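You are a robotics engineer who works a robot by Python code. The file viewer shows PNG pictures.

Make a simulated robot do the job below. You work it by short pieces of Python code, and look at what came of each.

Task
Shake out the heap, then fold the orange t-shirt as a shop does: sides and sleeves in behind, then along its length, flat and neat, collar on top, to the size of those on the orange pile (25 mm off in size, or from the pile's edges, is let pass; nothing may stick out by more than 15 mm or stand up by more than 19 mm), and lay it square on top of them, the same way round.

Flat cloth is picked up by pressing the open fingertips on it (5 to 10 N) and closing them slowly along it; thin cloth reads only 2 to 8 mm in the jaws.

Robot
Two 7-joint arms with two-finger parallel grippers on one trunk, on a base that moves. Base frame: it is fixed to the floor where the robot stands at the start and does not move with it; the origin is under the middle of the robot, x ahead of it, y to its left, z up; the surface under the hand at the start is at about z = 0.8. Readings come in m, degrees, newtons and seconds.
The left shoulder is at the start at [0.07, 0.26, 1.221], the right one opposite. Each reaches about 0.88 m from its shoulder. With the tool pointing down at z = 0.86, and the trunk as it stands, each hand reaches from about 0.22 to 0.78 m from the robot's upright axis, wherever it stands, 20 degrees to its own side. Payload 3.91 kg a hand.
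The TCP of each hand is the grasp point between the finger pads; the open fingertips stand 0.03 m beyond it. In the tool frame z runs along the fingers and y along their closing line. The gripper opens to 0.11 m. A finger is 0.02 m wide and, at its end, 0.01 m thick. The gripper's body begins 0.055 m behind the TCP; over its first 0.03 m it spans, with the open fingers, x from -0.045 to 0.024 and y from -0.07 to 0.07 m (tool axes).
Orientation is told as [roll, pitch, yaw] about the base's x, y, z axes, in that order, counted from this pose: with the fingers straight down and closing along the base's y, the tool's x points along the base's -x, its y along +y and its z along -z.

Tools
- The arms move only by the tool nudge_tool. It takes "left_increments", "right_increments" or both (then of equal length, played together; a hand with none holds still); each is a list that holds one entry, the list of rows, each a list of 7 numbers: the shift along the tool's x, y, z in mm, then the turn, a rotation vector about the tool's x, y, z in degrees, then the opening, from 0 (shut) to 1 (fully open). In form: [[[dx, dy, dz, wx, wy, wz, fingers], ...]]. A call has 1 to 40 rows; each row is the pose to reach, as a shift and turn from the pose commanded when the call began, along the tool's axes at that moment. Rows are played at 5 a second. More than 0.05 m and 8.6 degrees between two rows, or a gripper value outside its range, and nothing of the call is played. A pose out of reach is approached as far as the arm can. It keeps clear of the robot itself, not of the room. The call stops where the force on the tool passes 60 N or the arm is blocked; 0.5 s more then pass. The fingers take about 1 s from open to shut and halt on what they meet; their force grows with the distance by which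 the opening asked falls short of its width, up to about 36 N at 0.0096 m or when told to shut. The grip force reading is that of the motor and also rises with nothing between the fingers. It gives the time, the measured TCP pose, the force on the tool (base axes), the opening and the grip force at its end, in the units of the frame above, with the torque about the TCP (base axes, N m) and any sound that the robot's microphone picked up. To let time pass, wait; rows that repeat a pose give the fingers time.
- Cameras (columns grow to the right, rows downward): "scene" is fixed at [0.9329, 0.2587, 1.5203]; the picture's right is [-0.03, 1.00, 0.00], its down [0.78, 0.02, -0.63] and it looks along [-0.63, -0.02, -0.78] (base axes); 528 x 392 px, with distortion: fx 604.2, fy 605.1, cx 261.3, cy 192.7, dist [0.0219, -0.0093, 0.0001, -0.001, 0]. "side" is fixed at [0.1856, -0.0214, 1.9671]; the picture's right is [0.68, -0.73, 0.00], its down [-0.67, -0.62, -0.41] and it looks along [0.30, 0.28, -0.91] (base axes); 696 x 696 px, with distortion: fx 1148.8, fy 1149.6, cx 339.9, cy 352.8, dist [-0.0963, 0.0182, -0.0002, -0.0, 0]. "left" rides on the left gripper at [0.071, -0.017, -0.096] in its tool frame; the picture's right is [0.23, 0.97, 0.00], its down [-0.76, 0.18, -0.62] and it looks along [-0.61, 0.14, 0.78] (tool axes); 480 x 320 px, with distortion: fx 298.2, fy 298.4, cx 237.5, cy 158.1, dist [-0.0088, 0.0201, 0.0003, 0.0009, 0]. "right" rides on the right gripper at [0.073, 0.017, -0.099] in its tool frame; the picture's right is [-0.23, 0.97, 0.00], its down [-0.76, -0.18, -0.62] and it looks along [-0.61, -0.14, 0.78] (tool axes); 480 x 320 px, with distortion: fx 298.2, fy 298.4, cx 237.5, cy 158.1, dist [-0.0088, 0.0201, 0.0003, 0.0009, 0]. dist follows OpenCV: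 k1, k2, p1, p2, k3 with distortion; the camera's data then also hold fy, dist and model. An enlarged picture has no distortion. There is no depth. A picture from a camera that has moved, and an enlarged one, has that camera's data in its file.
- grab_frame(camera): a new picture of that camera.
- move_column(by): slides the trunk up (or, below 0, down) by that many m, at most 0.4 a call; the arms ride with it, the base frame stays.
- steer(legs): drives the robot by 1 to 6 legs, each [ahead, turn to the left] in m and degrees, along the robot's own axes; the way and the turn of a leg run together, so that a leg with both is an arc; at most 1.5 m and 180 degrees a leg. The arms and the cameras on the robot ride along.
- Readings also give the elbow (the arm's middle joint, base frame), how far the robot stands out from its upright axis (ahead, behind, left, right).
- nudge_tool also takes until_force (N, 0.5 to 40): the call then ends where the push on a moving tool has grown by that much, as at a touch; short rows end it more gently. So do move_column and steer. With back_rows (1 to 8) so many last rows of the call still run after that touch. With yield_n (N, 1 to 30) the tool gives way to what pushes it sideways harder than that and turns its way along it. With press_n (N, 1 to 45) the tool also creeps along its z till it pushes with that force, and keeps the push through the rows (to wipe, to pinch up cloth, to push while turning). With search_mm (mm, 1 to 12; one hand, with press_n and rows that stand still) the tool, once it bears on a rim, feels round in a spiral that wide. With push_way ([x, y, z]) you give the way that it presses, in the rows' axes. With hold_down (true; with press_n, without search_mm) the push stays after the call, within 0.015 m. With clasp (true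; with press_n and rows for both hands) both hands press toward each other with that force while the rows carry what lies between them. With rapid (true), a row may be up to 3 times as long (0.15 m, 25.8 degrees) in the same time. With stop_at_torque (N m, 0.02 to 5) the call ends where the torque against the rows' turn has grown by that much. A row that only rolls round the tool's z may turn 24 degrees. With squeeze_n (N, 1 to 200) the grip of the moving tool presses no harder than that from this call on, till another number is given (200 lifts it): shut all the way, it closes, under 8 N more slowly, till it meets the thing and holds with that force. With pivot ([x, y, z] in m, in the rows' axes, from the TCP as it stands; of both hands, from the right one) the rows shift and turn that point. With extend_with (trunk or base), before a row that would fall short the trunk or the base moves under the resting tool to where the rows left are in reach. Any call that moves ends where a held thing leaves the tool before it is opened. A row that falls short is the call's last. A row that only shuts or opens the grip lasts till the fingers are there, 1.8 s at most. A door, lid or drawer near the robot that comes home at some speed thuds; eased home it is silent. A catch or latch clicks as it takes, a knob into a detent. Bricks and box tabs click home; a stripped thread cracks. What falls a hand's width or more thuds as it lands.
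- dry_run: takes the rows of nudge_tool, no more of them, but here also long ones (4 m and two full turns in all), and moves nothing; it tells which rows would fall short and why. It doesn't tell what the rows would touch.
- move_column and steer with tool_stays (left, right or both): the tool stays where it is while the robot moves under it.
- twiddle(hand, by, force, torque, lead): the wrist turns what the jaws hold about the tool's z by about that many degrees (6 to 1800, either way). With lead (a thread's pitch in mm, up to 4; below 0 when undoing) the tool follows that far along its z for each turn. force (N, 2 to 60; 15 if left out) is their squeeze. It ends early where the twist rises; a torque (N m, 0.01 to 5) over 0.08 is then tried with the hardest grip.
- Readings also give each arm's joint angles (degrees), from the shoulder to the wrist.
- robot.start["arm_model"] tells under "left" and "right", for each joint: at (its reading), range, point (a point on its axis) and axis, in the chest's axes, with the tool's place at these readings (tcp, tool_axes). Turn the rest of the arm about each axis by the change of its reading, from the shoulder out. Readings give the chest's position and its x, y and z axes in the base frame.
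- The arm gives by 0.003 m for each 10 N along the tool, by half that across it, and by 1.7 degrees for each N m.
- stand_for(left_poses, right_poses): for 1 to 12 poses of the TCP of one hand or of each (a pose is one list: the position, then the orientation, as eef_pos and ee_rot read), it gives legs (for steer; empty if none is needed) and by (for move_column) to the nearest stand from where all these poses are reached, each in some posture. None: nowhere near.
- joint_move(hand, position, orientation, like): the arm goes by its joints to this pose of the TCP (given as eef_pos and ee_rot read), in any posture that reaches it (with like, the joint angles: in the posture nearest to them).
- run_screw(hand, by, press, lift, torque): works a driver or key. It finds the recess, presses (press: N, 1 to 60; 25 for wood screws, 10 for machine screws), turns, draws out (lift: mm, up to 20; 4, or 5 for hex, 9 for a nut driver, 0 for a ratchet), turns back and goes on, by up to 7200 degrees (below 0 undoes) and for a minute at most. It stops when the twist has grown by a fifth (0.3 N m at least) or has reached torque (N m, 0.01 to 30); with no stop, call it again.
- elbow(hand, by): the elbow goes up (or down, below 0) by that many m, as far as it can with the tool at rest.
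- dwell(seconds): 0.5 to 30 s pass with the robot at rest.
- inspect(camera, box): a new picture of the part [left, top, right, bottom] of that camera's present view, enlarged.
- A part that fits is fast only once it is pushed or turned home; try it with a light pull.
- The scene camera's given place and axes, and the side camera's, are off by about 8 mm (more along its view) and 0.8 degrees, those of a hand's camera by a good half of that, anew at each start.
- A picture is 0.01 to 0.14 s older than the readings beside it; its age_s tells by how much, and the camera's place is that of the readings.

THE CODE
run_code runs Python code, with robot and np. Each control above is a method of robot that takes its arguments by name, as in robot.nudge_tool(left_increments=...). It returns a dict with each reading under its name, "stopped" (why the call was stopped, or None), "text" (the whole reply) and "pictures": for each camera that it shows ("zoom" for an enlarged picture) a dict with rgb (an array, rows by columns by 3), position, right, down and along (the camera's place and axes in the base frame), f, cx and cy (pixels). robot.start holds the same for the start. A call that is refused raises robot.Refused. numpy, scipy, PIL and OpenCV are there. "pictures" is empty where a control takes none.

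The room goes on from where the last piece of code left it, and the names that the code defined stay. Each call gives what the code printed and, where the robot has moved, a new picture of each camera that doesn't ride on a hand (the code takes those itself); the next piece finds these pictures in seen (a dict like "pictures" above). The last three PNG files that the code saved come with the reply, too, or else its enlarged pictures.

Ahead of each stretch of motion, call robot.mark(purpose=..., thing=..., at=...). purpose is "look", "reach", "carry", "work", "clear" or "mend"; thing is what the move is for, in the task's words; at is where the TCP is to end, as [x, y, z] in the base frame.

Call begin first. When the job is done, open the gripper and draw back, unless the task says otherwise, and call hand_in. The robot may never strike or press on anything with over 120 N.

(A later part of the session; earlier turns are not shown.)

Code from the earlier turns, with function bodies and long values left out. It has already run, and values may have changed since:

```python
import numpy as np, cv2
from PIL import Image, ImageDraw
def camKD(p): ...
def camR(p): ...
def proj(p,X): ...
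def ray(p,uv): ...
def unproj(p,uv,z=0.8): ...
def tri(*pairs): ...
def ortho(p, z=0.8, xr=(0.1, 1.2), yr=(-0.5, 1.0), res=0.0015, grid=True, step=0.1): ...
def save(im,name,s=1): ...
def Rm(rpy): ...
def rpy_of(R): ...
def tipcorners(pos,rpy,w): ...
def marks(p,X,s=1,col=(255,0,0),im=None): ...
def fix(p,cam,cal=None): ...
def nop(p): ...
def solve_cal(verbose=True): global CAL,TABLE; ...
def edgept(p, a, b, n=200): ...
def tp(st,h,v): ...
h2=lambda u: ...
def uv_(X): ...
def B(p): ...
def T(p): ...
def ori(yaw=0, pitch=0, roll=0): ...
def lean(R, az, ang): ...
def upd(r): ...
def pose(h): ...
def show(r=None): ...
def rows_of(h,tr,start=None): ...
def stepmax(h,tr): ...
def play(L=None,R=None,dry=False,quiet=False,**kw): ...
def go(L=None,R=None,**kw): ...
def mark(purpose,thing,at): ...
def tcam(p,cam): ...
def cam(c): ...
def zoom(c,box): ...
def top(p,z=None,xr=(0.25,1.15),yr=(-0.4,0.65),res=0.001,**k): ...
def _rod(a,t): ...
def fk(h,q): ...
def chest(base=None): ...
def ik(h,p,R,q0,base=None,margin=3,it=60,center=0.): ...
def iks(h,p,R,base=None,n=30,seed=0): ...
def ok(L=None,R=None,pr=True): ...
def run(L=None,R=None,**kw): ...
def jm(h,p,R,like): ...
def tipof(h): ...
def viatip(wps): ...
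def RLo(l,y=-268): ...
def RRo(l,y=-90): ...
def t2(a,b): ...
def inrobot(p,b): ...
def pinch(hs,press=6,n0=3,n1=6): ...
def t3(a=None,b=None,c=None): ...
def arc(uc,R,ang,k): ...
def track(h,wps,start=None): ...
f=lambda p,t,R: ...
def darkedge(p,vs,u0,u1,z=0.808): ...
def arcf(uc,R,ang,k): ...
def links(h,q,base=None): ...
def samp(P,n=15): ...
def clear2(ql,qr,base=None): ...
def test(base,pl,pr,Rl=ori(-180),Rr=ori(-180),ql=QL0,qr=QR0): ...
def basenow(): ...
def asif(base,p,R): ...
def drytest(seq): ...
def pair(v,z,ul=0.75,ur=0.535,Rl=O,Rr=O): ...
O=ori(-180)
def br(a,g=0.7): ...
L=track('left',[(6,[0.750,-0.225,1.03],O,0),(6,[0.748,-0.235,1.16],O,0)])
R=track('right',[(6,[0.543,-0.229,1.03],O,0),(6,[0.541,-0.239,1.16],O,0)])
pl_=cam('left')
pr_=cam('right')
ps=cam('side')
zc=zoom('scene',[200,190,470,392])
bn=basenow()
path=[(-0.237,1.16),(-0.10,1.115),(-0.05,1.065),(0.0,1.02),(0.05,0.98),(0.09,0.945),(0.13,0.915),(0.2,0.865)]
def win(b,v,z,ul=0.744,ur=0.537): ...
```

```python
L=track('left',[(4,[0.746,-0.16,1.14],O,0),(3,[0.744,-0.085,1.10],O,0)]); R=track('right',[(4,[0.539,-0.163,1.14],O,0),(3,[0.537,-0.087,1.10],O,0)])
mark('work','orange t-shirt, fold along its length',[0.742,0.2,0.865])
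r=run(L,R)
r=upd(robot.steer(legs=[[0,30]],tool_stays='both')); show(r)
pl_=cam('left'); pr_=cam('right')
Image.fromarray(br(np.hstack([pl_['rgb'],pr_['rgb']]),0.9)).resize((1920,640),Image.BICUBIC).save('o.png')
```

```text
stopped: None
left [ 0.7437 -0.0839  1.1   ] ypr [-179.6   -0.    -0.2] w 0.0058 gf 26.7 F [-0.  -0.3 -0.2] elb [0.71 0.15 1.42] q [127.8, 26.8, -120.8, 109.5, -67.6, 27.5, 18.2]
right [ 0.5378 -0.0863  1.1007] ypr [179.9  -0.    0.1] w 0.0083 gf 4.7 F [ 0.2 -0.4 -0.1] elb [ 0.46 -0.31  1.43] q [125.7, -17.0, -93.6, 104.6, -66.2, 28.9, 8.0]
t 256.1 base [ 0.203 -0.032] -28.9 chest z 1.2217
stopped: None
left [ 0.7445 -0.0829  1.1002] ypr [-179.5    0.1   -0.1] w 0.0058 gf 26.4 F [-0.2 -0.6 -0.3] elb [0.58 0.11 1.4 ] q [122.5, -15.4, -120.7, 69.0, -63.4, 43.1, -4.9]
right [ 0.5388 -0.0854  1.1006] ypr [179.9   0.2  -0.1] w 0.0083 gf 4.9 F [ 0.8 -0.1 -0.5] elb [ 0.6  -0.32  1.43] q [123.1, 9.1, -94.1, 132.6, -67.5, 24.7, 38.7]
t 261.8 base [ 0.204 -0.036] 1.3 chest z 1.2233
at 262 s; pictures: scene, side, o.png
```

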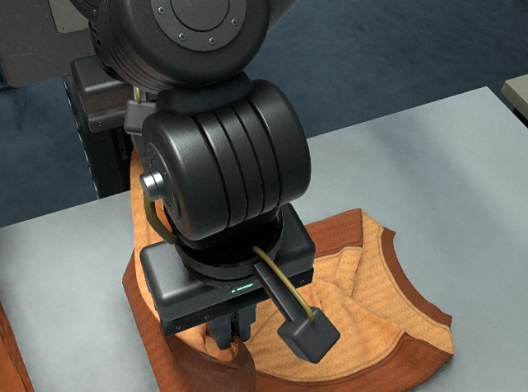

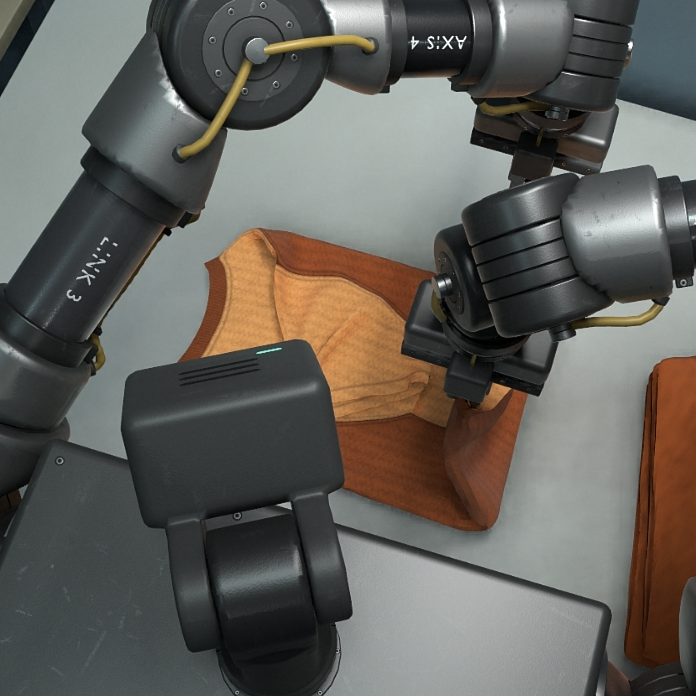

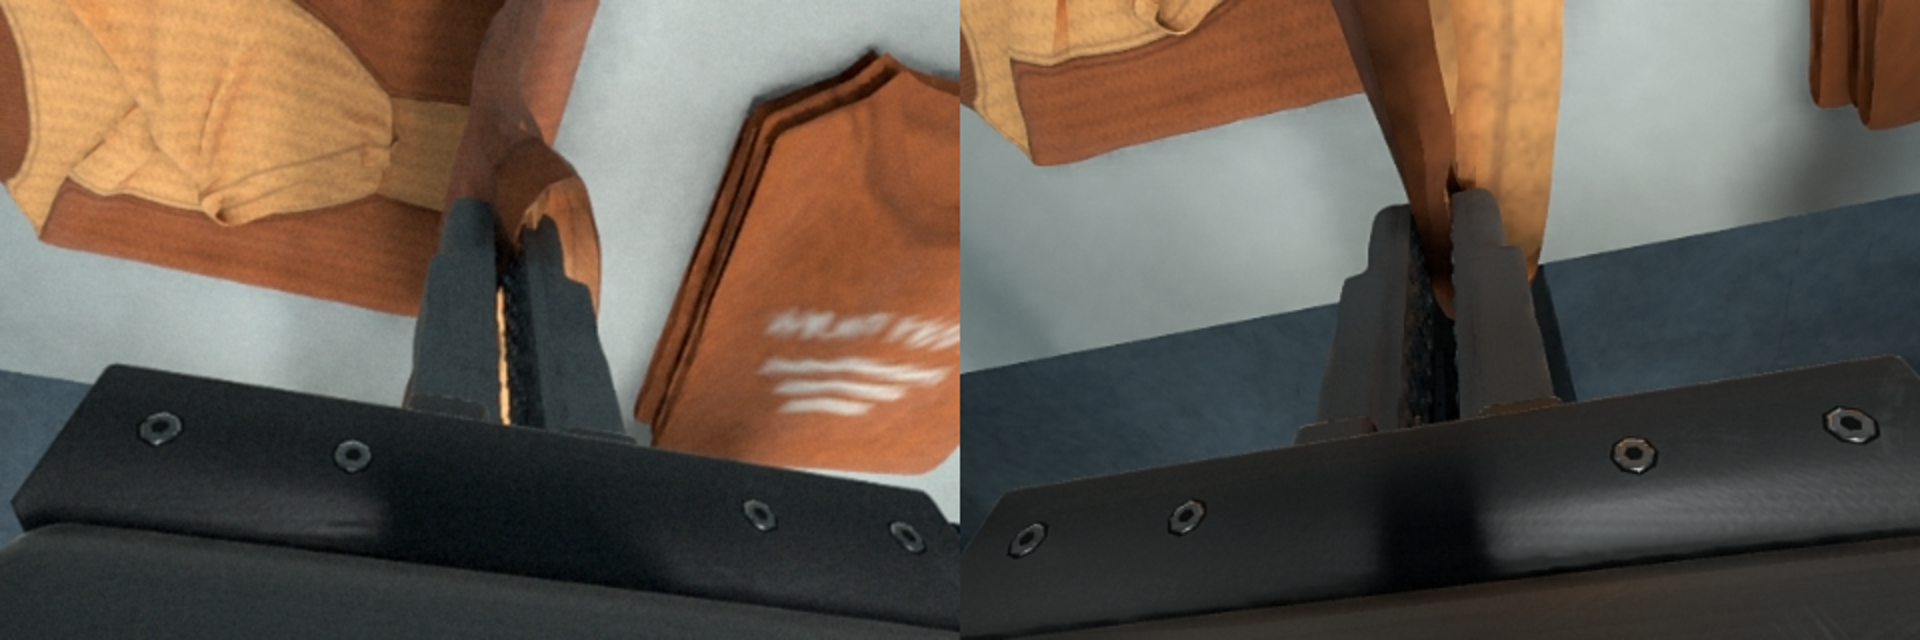

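```python
L=track('left',[(4,[0.743,0.0,1.04],O,0),(4,[0.743,0.085,0.975],O,0)]); R=track('right',[(4,[0.536,-0.002,1.04],O,0),(4,[0.536,0.083,0.975],O,0)])
r=run(L,R)
ps=cam('side'); save(top(ps,z=0.81,xr=(0.4,0.95),yr=(-0.35,0.55)),'top.png',1.3)
r=upd(robot.steer(legs=[[0.02,18]],tool_stays='both')); show(r)
pl_=cam('left'); pr_=cam('right')
Image.fromarray(br(np.hstack([pl_['rgb'],pr_['rgb']]),0.9)).resize((1920,640),Image.BICUBIC).save('o.png')
```

```text
stopped: None
left [0.7435 0.0833 0.9749] ypr [180.    0.2  -0.1] w 0.0058 gf 26.6 F [ 0.1 -0.4 -0.2] elb [0.62 0.26 1.35] q [112.4, 7.7, -126.4, 93.7, -55.7, 20.3, -6.4]
right [0.5369 0.0816 0.9753] ypr [179.9   0.2  -0.2] w 0.0083 gf 4.8 F [ 0.9  0.  -0.3] elb [ 0.6  -0.13  1.33] q [109.1, -19.6, -104.6, 104.2, -65.0, 12.5, 35.6]
t 264.9 base [ 0.204 -0.036] 1.3 chest z 1.2233
stopped: None
left [0.744  0.0806 0.9749] ypr [179.9  -0.   -0.1] w 0.0058 gf 26.7 F [ 0.  -0.2 -0.3] elb [0.57 0.23 1.33] q [110.1, -15.7, -123.7, 74.0, -56.5, 28.9, -16.6]
right [0.5371 0.0804 0.9757] ypr [180.    0.1  -0.3] w 0.0083 gf 4.5 F [ 0.7 -0.1 -0.1] elb [ 0.69 -0.08  1.33] q [108.3, -5.3, -105.0, 124.3, -65.9, 5.8, 57.5]
t 268.5 base [ 0.225 -0.034] 19.1 chest z 1.2232
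at 269 s; pictures: scene, side, top.png, o.png
```

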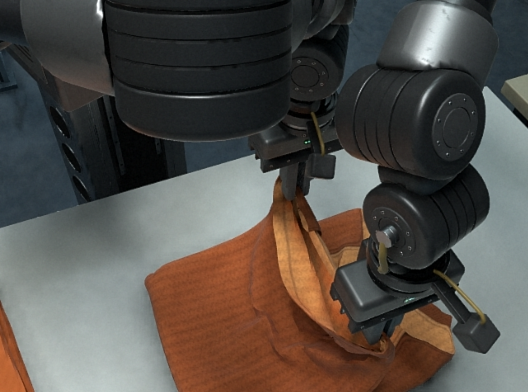

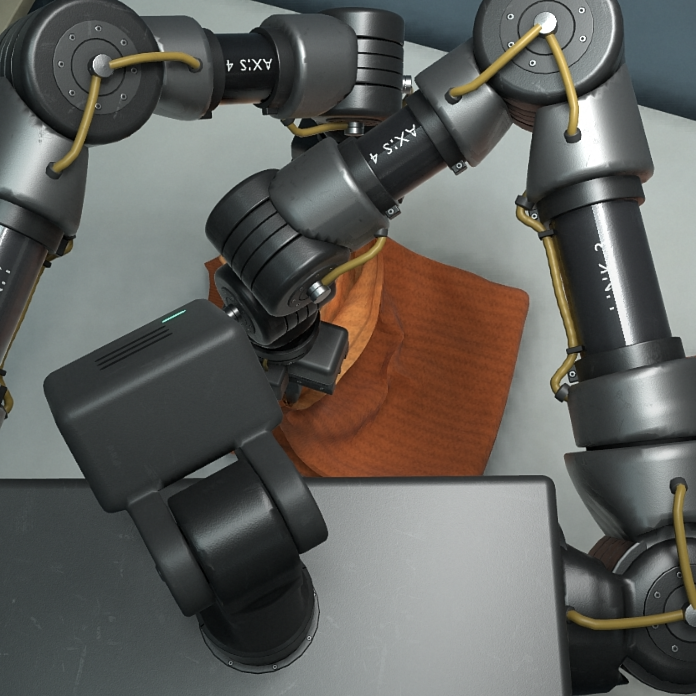

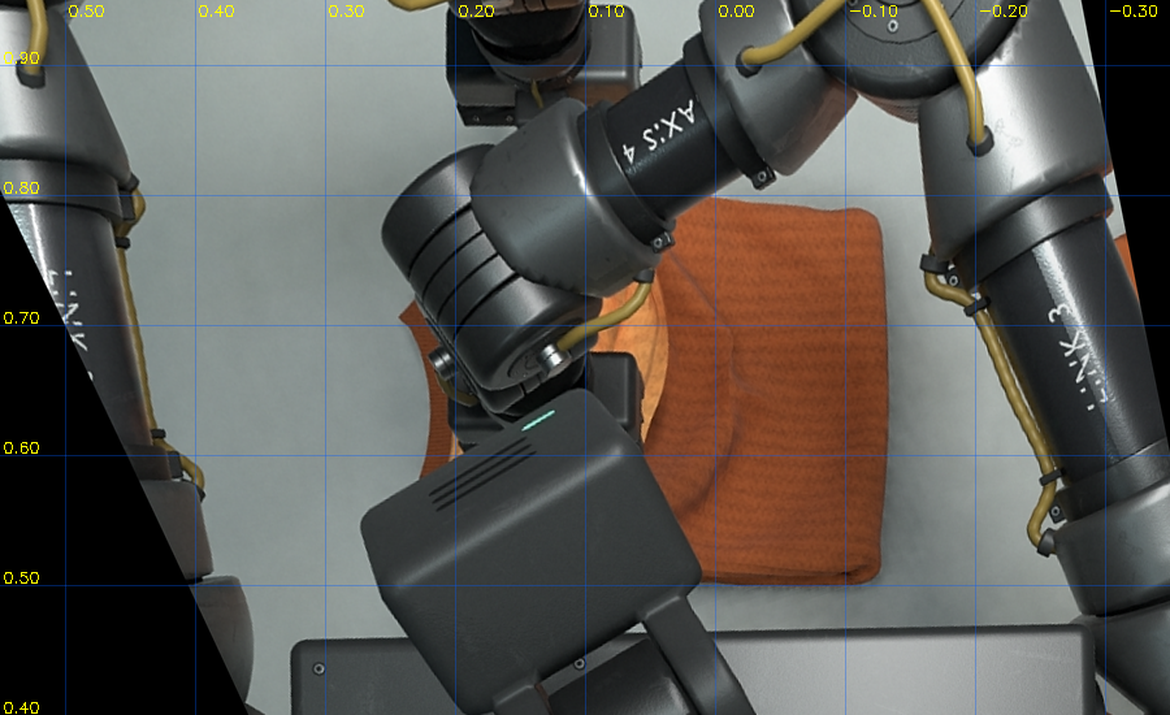

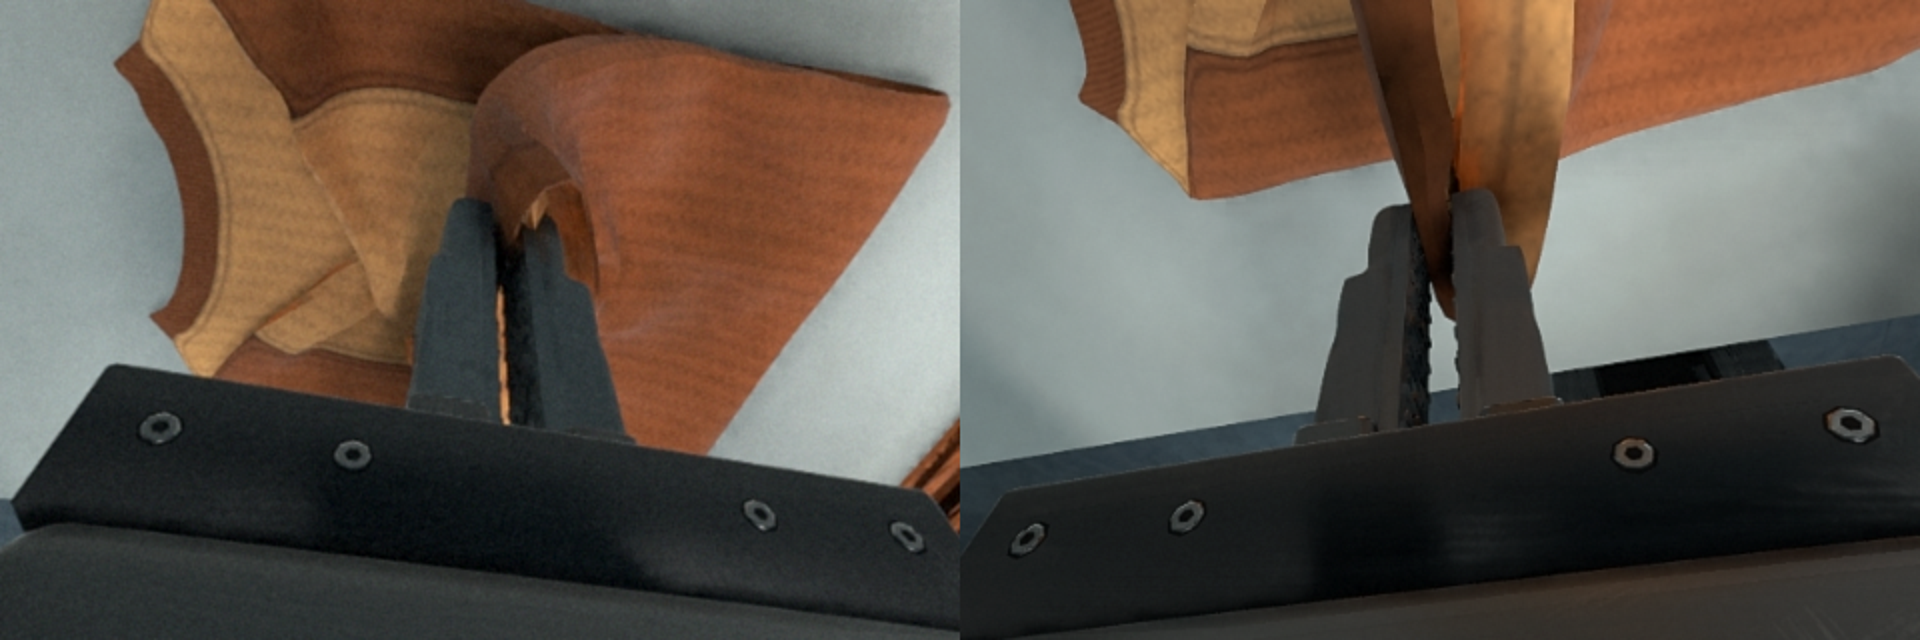

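```python
L=track('left',[(3,[0.743,0.135,0.955],O,0),(5,[0.743,0.190,0.875],O,0)]); R=track('right',[(3,[0.535,0.135,0.955],O,0),(5,[0.535,0.190,0.875],O,0)])
r=run(L,R)
pl_=cam('left'); pr_=cam('right')
Image.fromarray(br(np.hstack([pl_['rgb'],pr_['rgb']]),0.9)).resize((1920,640),Image.BICUBIC).save('o.png')
zc=zoom('scene',[140,160,480,392]); save(zc['rgb'],'z1.png',2); save(top(zc,z=0.82,xr=(0.46,0.82),yr=(-0.16,0.3),res=0.0005,step=0.02),'t.png',1)
```

```text
stopped: None
left [0.7432 0.1911 0.8746] ypr [179.9   0.1   0. ] w 0.0058 gf 26.9 F [ 0.1 -0.5 -0.4] elb [0.57 0.32 1.26] q [98.0, -3.5, -127.4, 75.0, -54.8, 17.0, -27.9]
right [0.5356 0.1901 0.8751] ypr [180.    0.2   0.1] w 0.0083 gf 4.8 F [ 0.8 -0.4  0. ] elb [0.65 0.01 1.25] q [95.8, -20.7, -114.7, 93.8, -62.9, 3.9, 43.2]
t 271.1 base [ 0.225 -0.034] 19.1 chest z 1.2242
at 271 s; pictures: scene, side, o.png, z1.png, t.png
```

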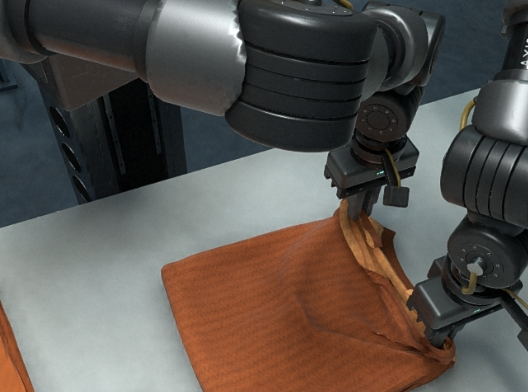

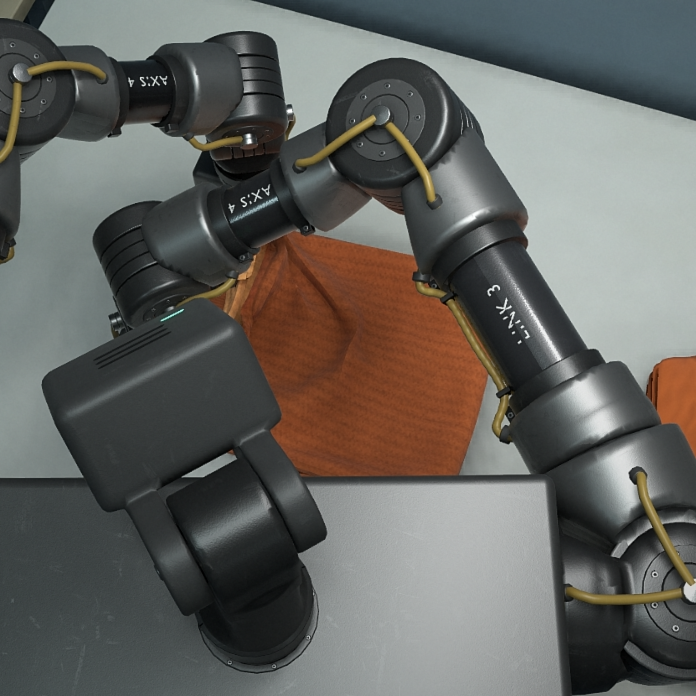

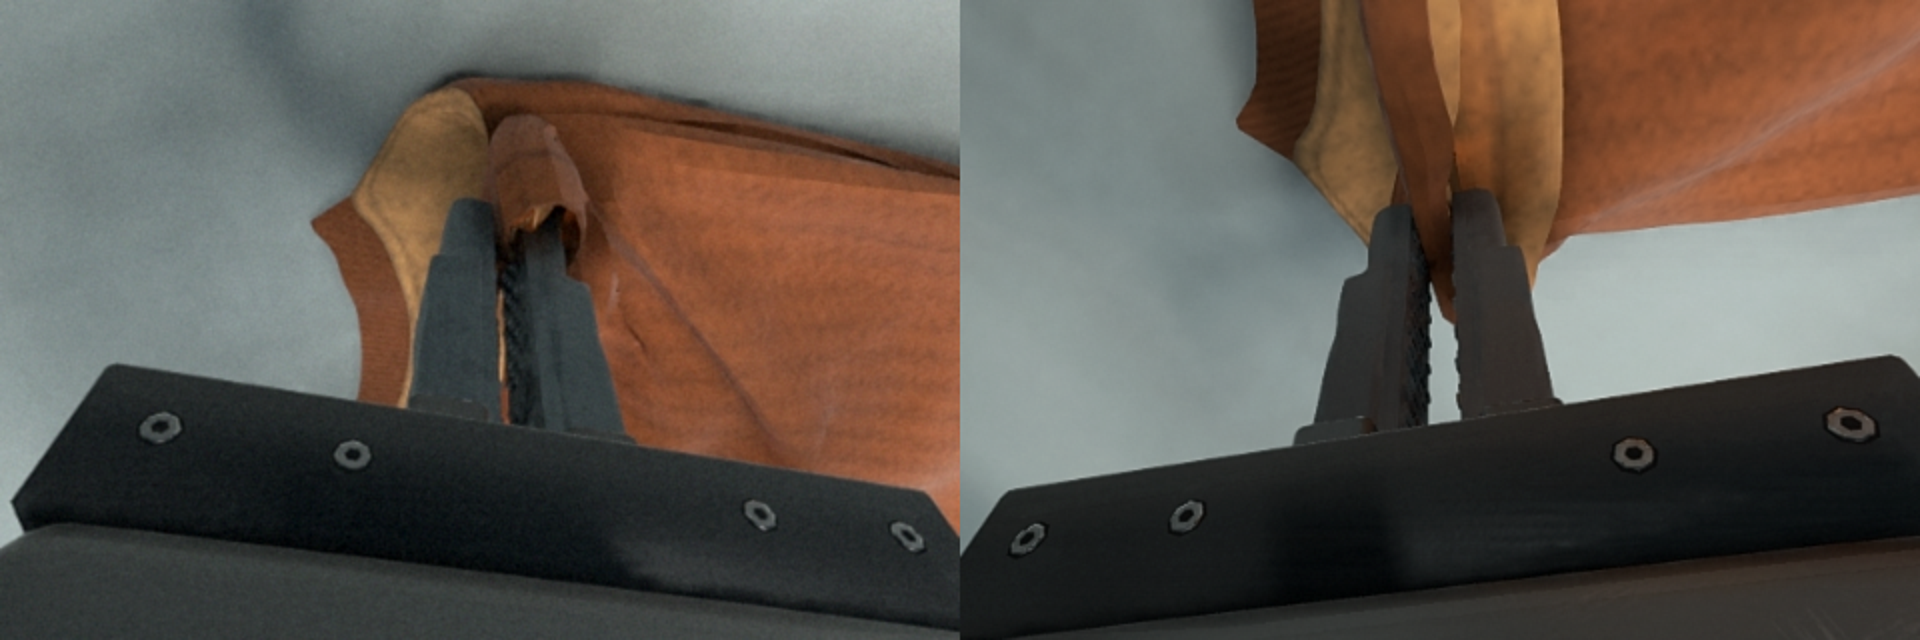

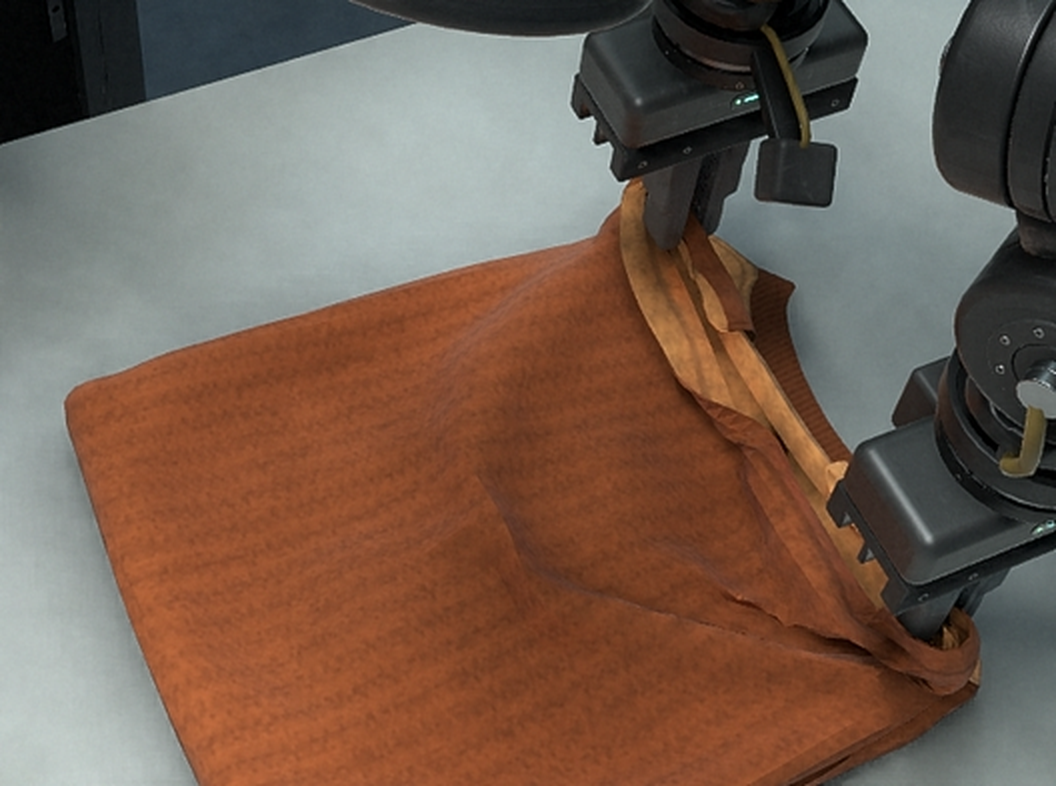

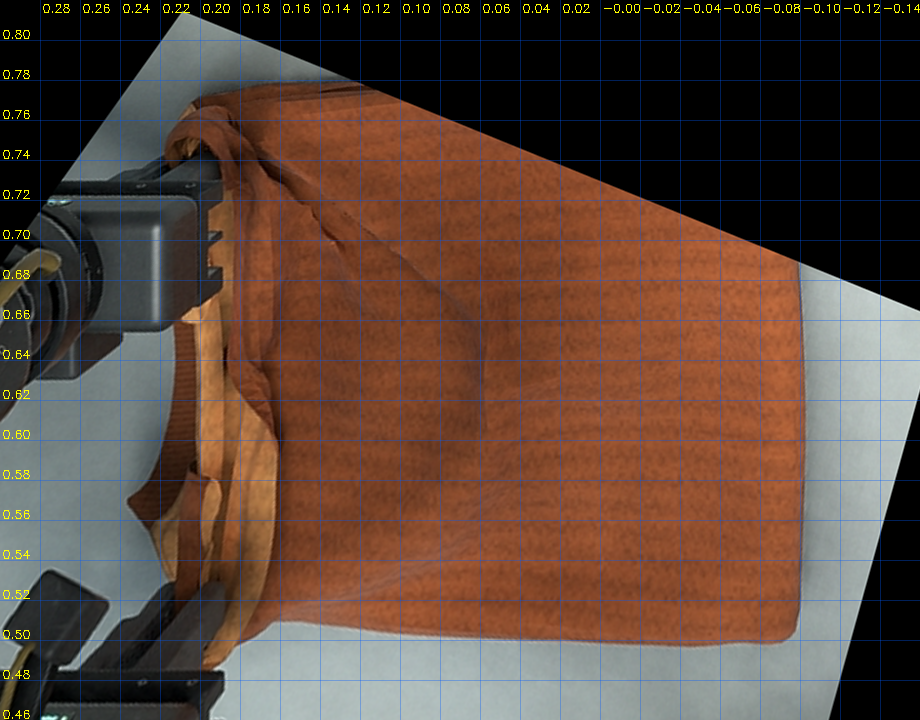

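```python
L=track('left',[(2,[0.744,0.200,0.866],O,0.0),(3,[0.745,0.210,0.866],O,0.2),(2,[0.745,0.218,0.885],O,0.22),(3,[0.745,0.205,0.95],O,0.3)])
R=track('right',[(2,[0.534,0.199,0.862],O,0.0),(3,[0.533,0.208,0.862],O,0.2),(2,[0.533,0.213,0.881],O,0.22),(3,[0.533,0.195,0.95],O,0.3)])
mark('clear','orange t-shirt',[0.745,0.205,0.95])
r=run(L,R)
pl_=cam('left'); pr_=cam('right')
Image.fromarray(br(np.hstack([pl_['rgb'],pr_['rgb']]),0.9)).resize((1920,640),Image.BICUBIC).save('o.png')
zc=zoom('scene',[140,160,480,392]); save(zc['rgb'],'z1.png',2); save(top(zc,z=0.82,xr=(0.46,0.82),yr=(-0.16,0.3),res=0.0005,step=0.02),'t.png',1)
```

```text
stopped: None
left [0.7447 0.2033 0.9504] ypr [-179.6   -0.     0. ] w 0.0328 gf 0.1 F [ 0.1 -0.3  0. ] elb [0.56 0.33 1.31] q [105.3, 0.0, -122.3, 79.0, -60.8, 20.9, -28.5]
right [0.5323 0.1946 0.9495] ypr [180.   -0.3  -0.1] w 0.0335 gf 0.0 F [ 0.8 -0.  -0.1] elb [0.65 0.   1.29] q [101.8, -18.9, -104.3, 96.9, -70.8, 8.7, 45.0]
t 274.2 base [ 0.225 -0.034] 19.1 chest z 1.2232
at 274 s; pictures: scene, side, o.png, z1.png, t.png
```

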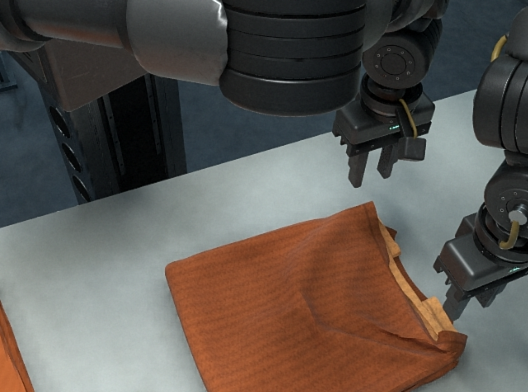

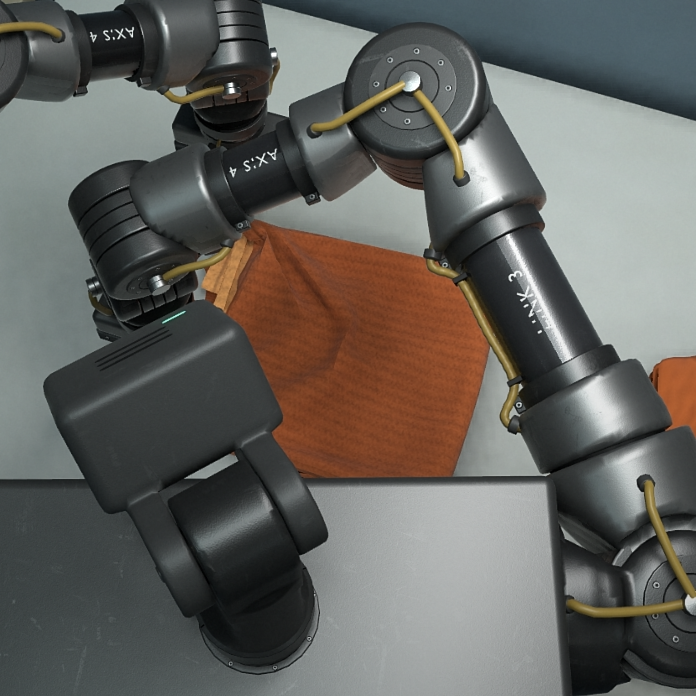

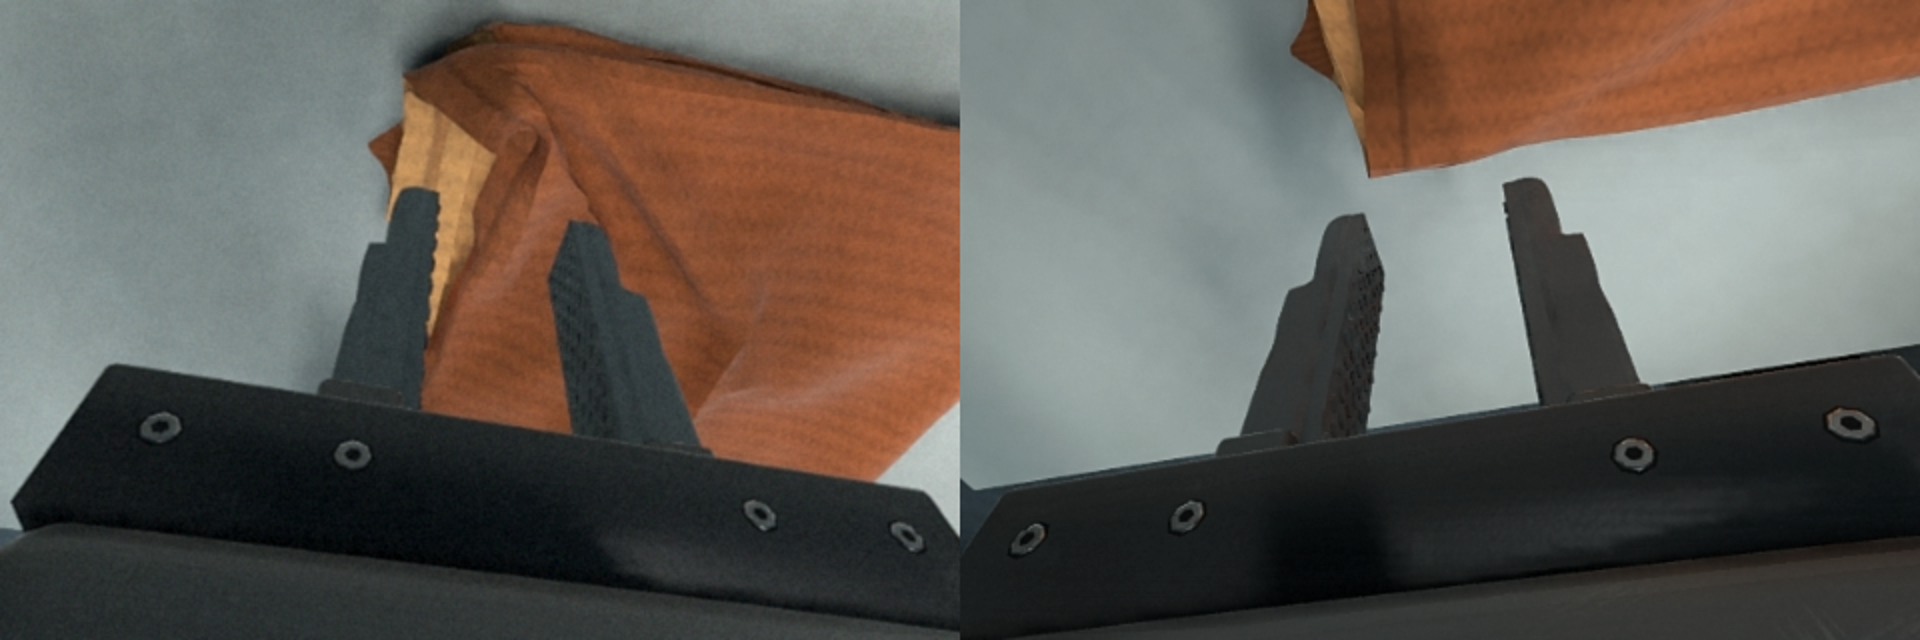

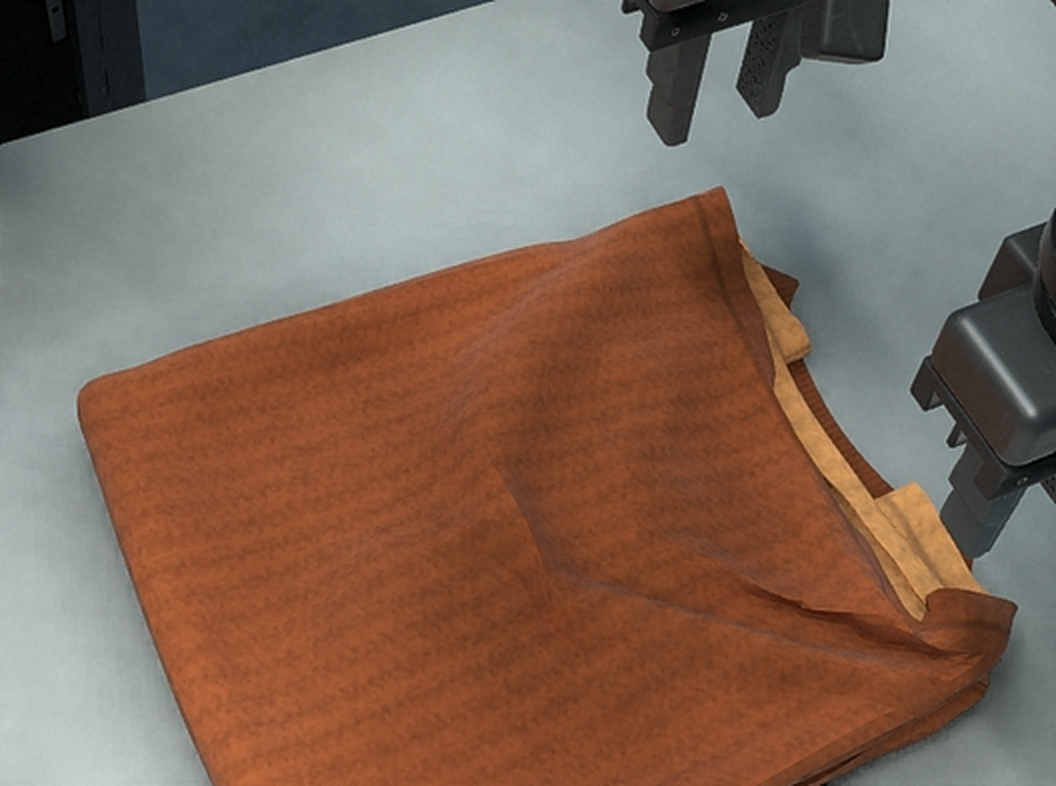

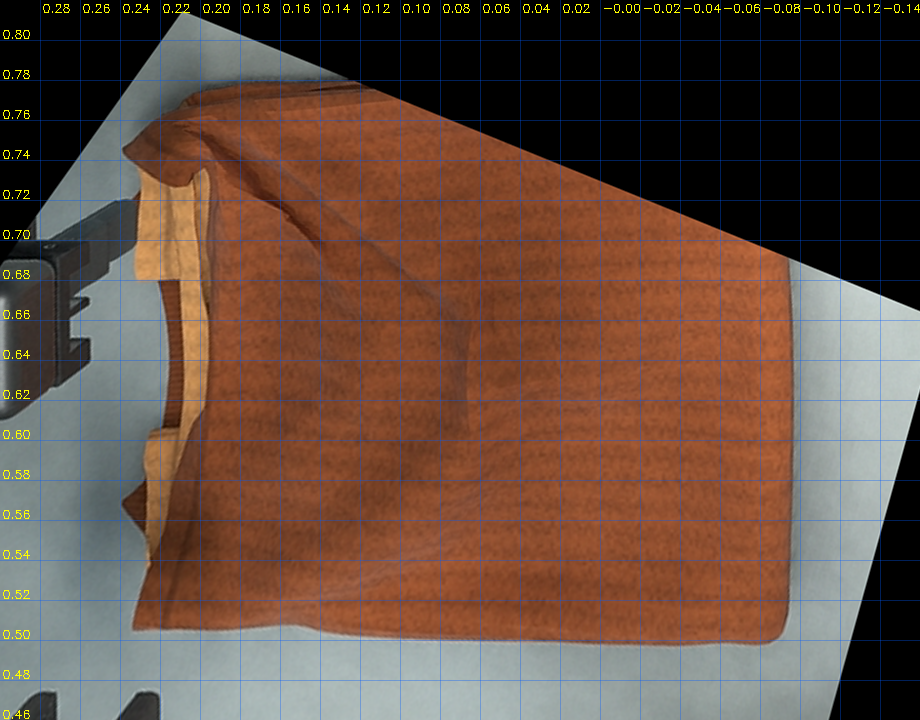

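```python
print('far hem corner',tri((pl_,(405/2,75/2)),(zc,(1015/2,605/2))))
print('near hem corner',tri((pr_,((1369-960)/2,177/2)),(zc,(722/2,187/2))))
print('tuck',tri((pl_,(495/2,155/2)),(zc,(930/2,595/2))))
z1=zoom('scene',[380,270,490,380]); save(br(z1['rgb'],0.8),'z1.png',2)
a=zoom('left',[160,0,340,200]); save(br(a['rgb'],0.8),'z2.png',2)
```

```text
far hem corner (array([0.74820078, 0.2354865 , 0.82520846]), [0.0012750341496187594, 0.0012750341496184452])
near hem corner (array([0.5154691 , 0.22695227, 0.83310477]), [0.0007068547729102013, 0.0007068547729101314])
tuck (array([0.73468905, 0.197074  , 0.84239548]), [0.0006803839992989313, 0.0006803839992988356])
at 274 s; pictures: z1.png, z2.png
```

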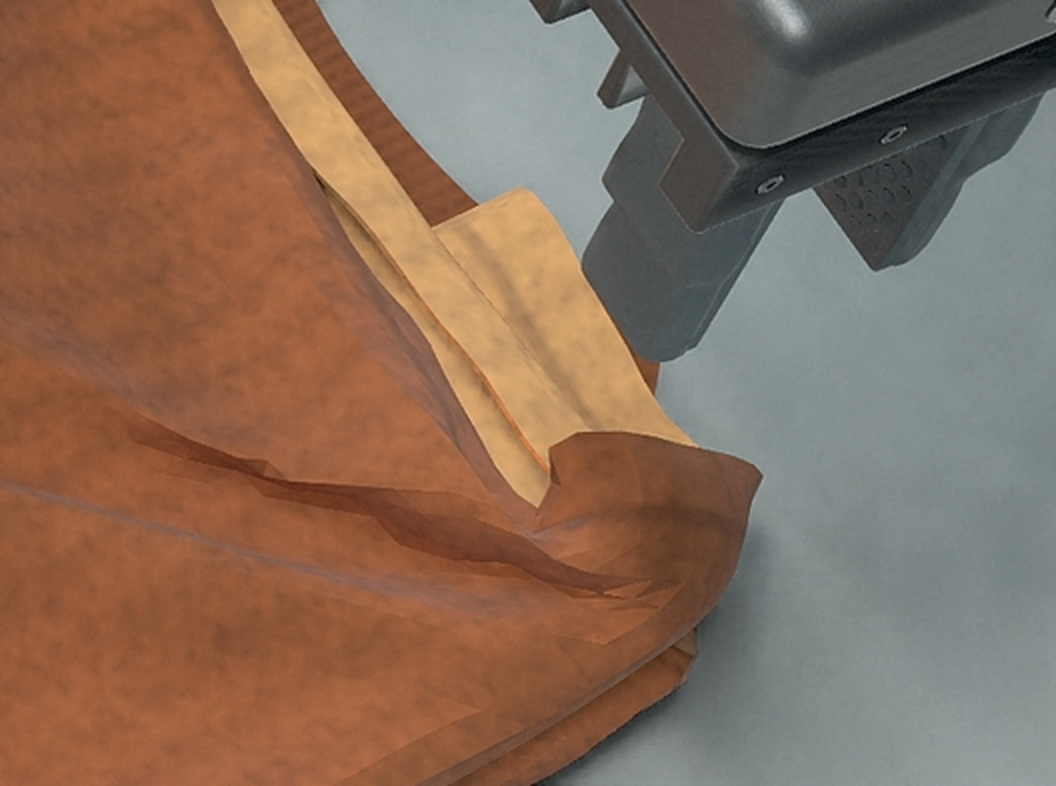

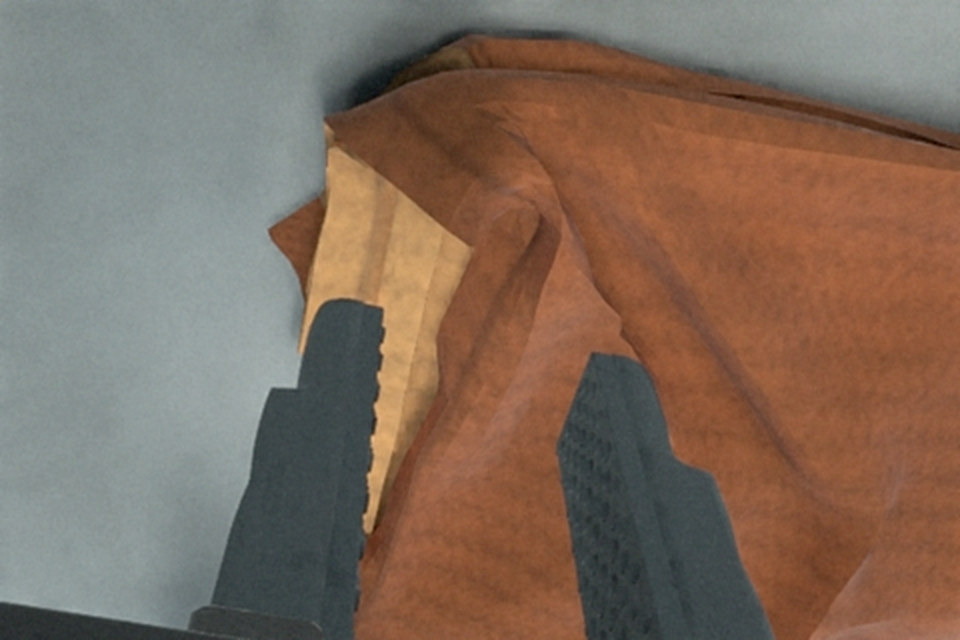

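```python
print(win(basenow()[:2],-0.085,0.84,0.748,0.53),win(basenow()[:2],0.0,1.19,0.748,0.53))
mark('reach','fold edge of the orange t-shirt',[0.748,-0.085,0.85])
r=upd(robot.steer(legs=[[0,-27]])); show(r)
pl_=cam('left'); pr_=cam('right')
Image.fromarray(br(np.hstack([pl_['rgb'],pr_['rgb']]),0.9)).resize((1920,640),Image.BICUBIC).save('o.png')
ps=cam('side'); pc=cam('scene')
Image.fromarray(np.hstack([np.asarray(top(p,z=0.812,xr=(0.46,0.82),yr=(-0.2,0.3),res=0.0006,step=0.05)) for p in (ps,pc)])).save('t.png')
```

```text
((-30, np.float64(0.21)), (6, np.float64(0.13))) ((-26, np.float64(0.18)), (14, np.float64(0.11)))
stopped: None
left [ 0.794  -0.0596  0.9503] ypr [152.9  -0.1   0.1] w 0.0328 gf 0.0 F [-0.1 -0.4 -0.2] elb [0.69 0.14 1.31] q [105.3, 0.1, -122.3, 79.1, -60.7, 20.9, -29.0]
right [0.6008 0.029  0.9498] ypr [153.   -0.2  -0.1] w 0.0335 gf 0.1 F [ 0.6 -0.9  0. ] elb [ 0.61 -0.2   1.29] q [101.8, -18.9, -104.2, 97.0, -70.9, 8.7, 45.0]
t 276.4 base [ 0.224 -0.031] -7.9 chest z 1.2232
at 276 s; pictures: scene, side, o.png, t.png
```

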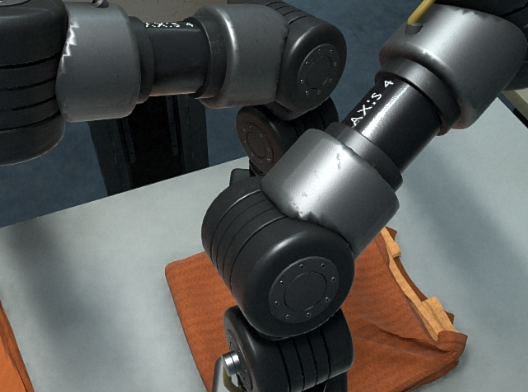

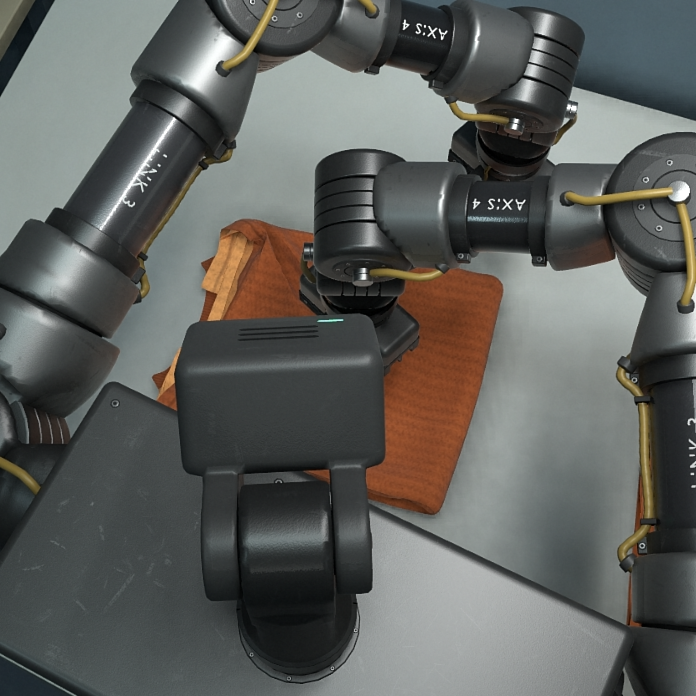

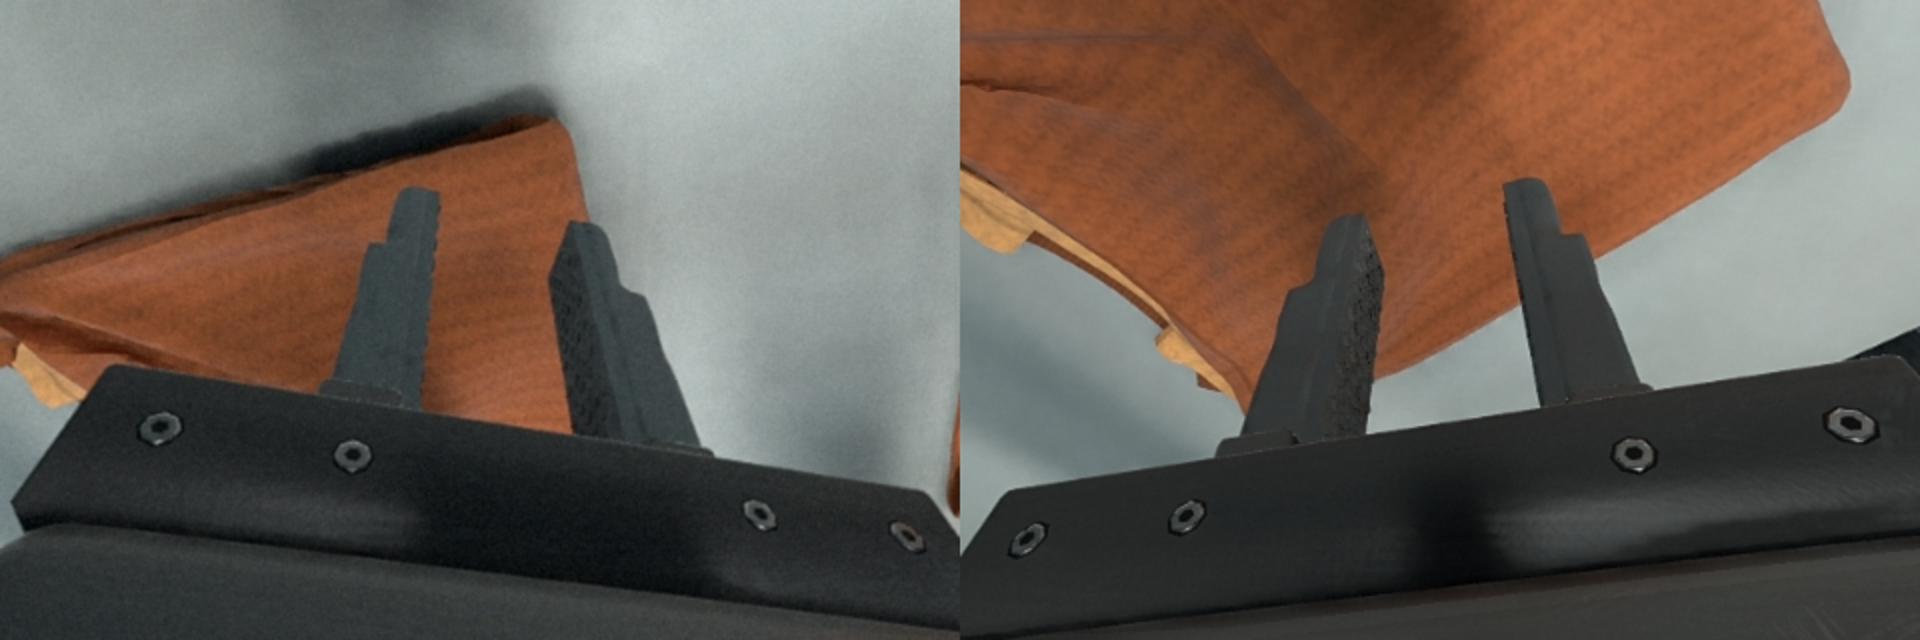

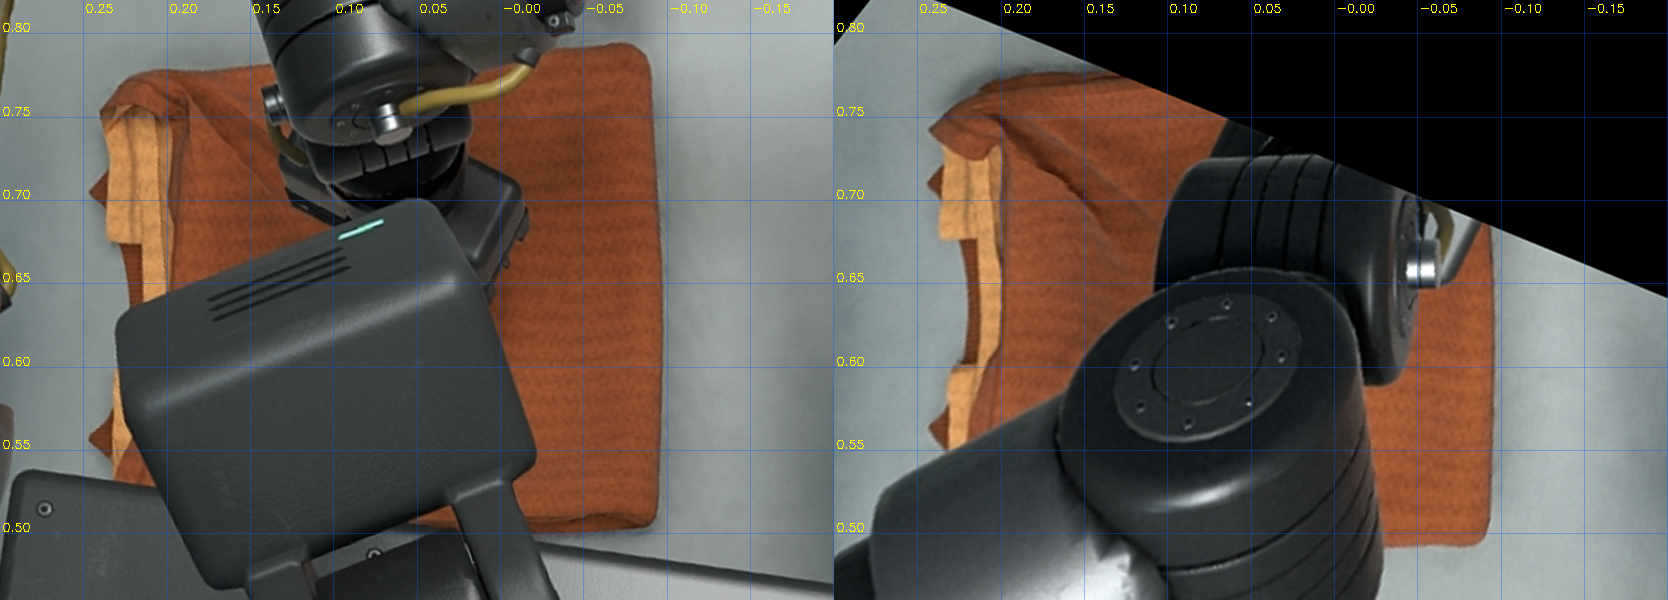

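```python
OP=lean(O,90,10)
def attip(p,R): return np.asarray(p,float)-R[:,2]*0.03
L=track('left',[(4,attip([0.755,-0.082,0.87],OP),lean(ori(-185),90,8),0.45),(4,attip([0.748,-0.079,0.810],OP),OP,0.45)])
R=track('right',[(4,attip([0.543,-0.078,0.87],OP),lean(ori(-185),90,8),0.45),(4,attip([0.538,-0.083,0.810],OP),OP,0.45)])
r=run(L,R)
print(tipof('left'),tipof('right'))
pl_=cam('left'); pr_=cam('right')
Image.fromarray(br(np.hstack([pl_['rgb'],pr_['rgb']]),0.9)).resize((1920,640),Image.BICUBIC).save('o.png')
```

```text
stopped: None
left [ 0.7485 -0.0827  0.8389] ypr [180.    0.2 -10. ] w 0.0497 gf 0.1 F [-0.2 -0.2  0.5] elb [0.68 0.07 1.21] q [91.2, -11.4, -124.5, 68.2, -67.9, 13.5, -1.3]
right [ 0.538  -0.0882  0.8396] ypr [179.8  -0.  -10. ] w 0.0495 gf 0.1 F [ 0.9 -0.6  1. ] elb [ 0.63 -0.33  1.18] q [85.9, 1.8, -115.2, 121.9, -60.1, -19.8, 17.1]
t 279.0 base [ 0.224 -0.031] -7.9 chest z 1.2241
[ 0.74839512 -0.07751089  0.80935595] [ 0.53806675 -0.08299451  0.81005577]
at 279 s; pictures: scene, side, o.png
```

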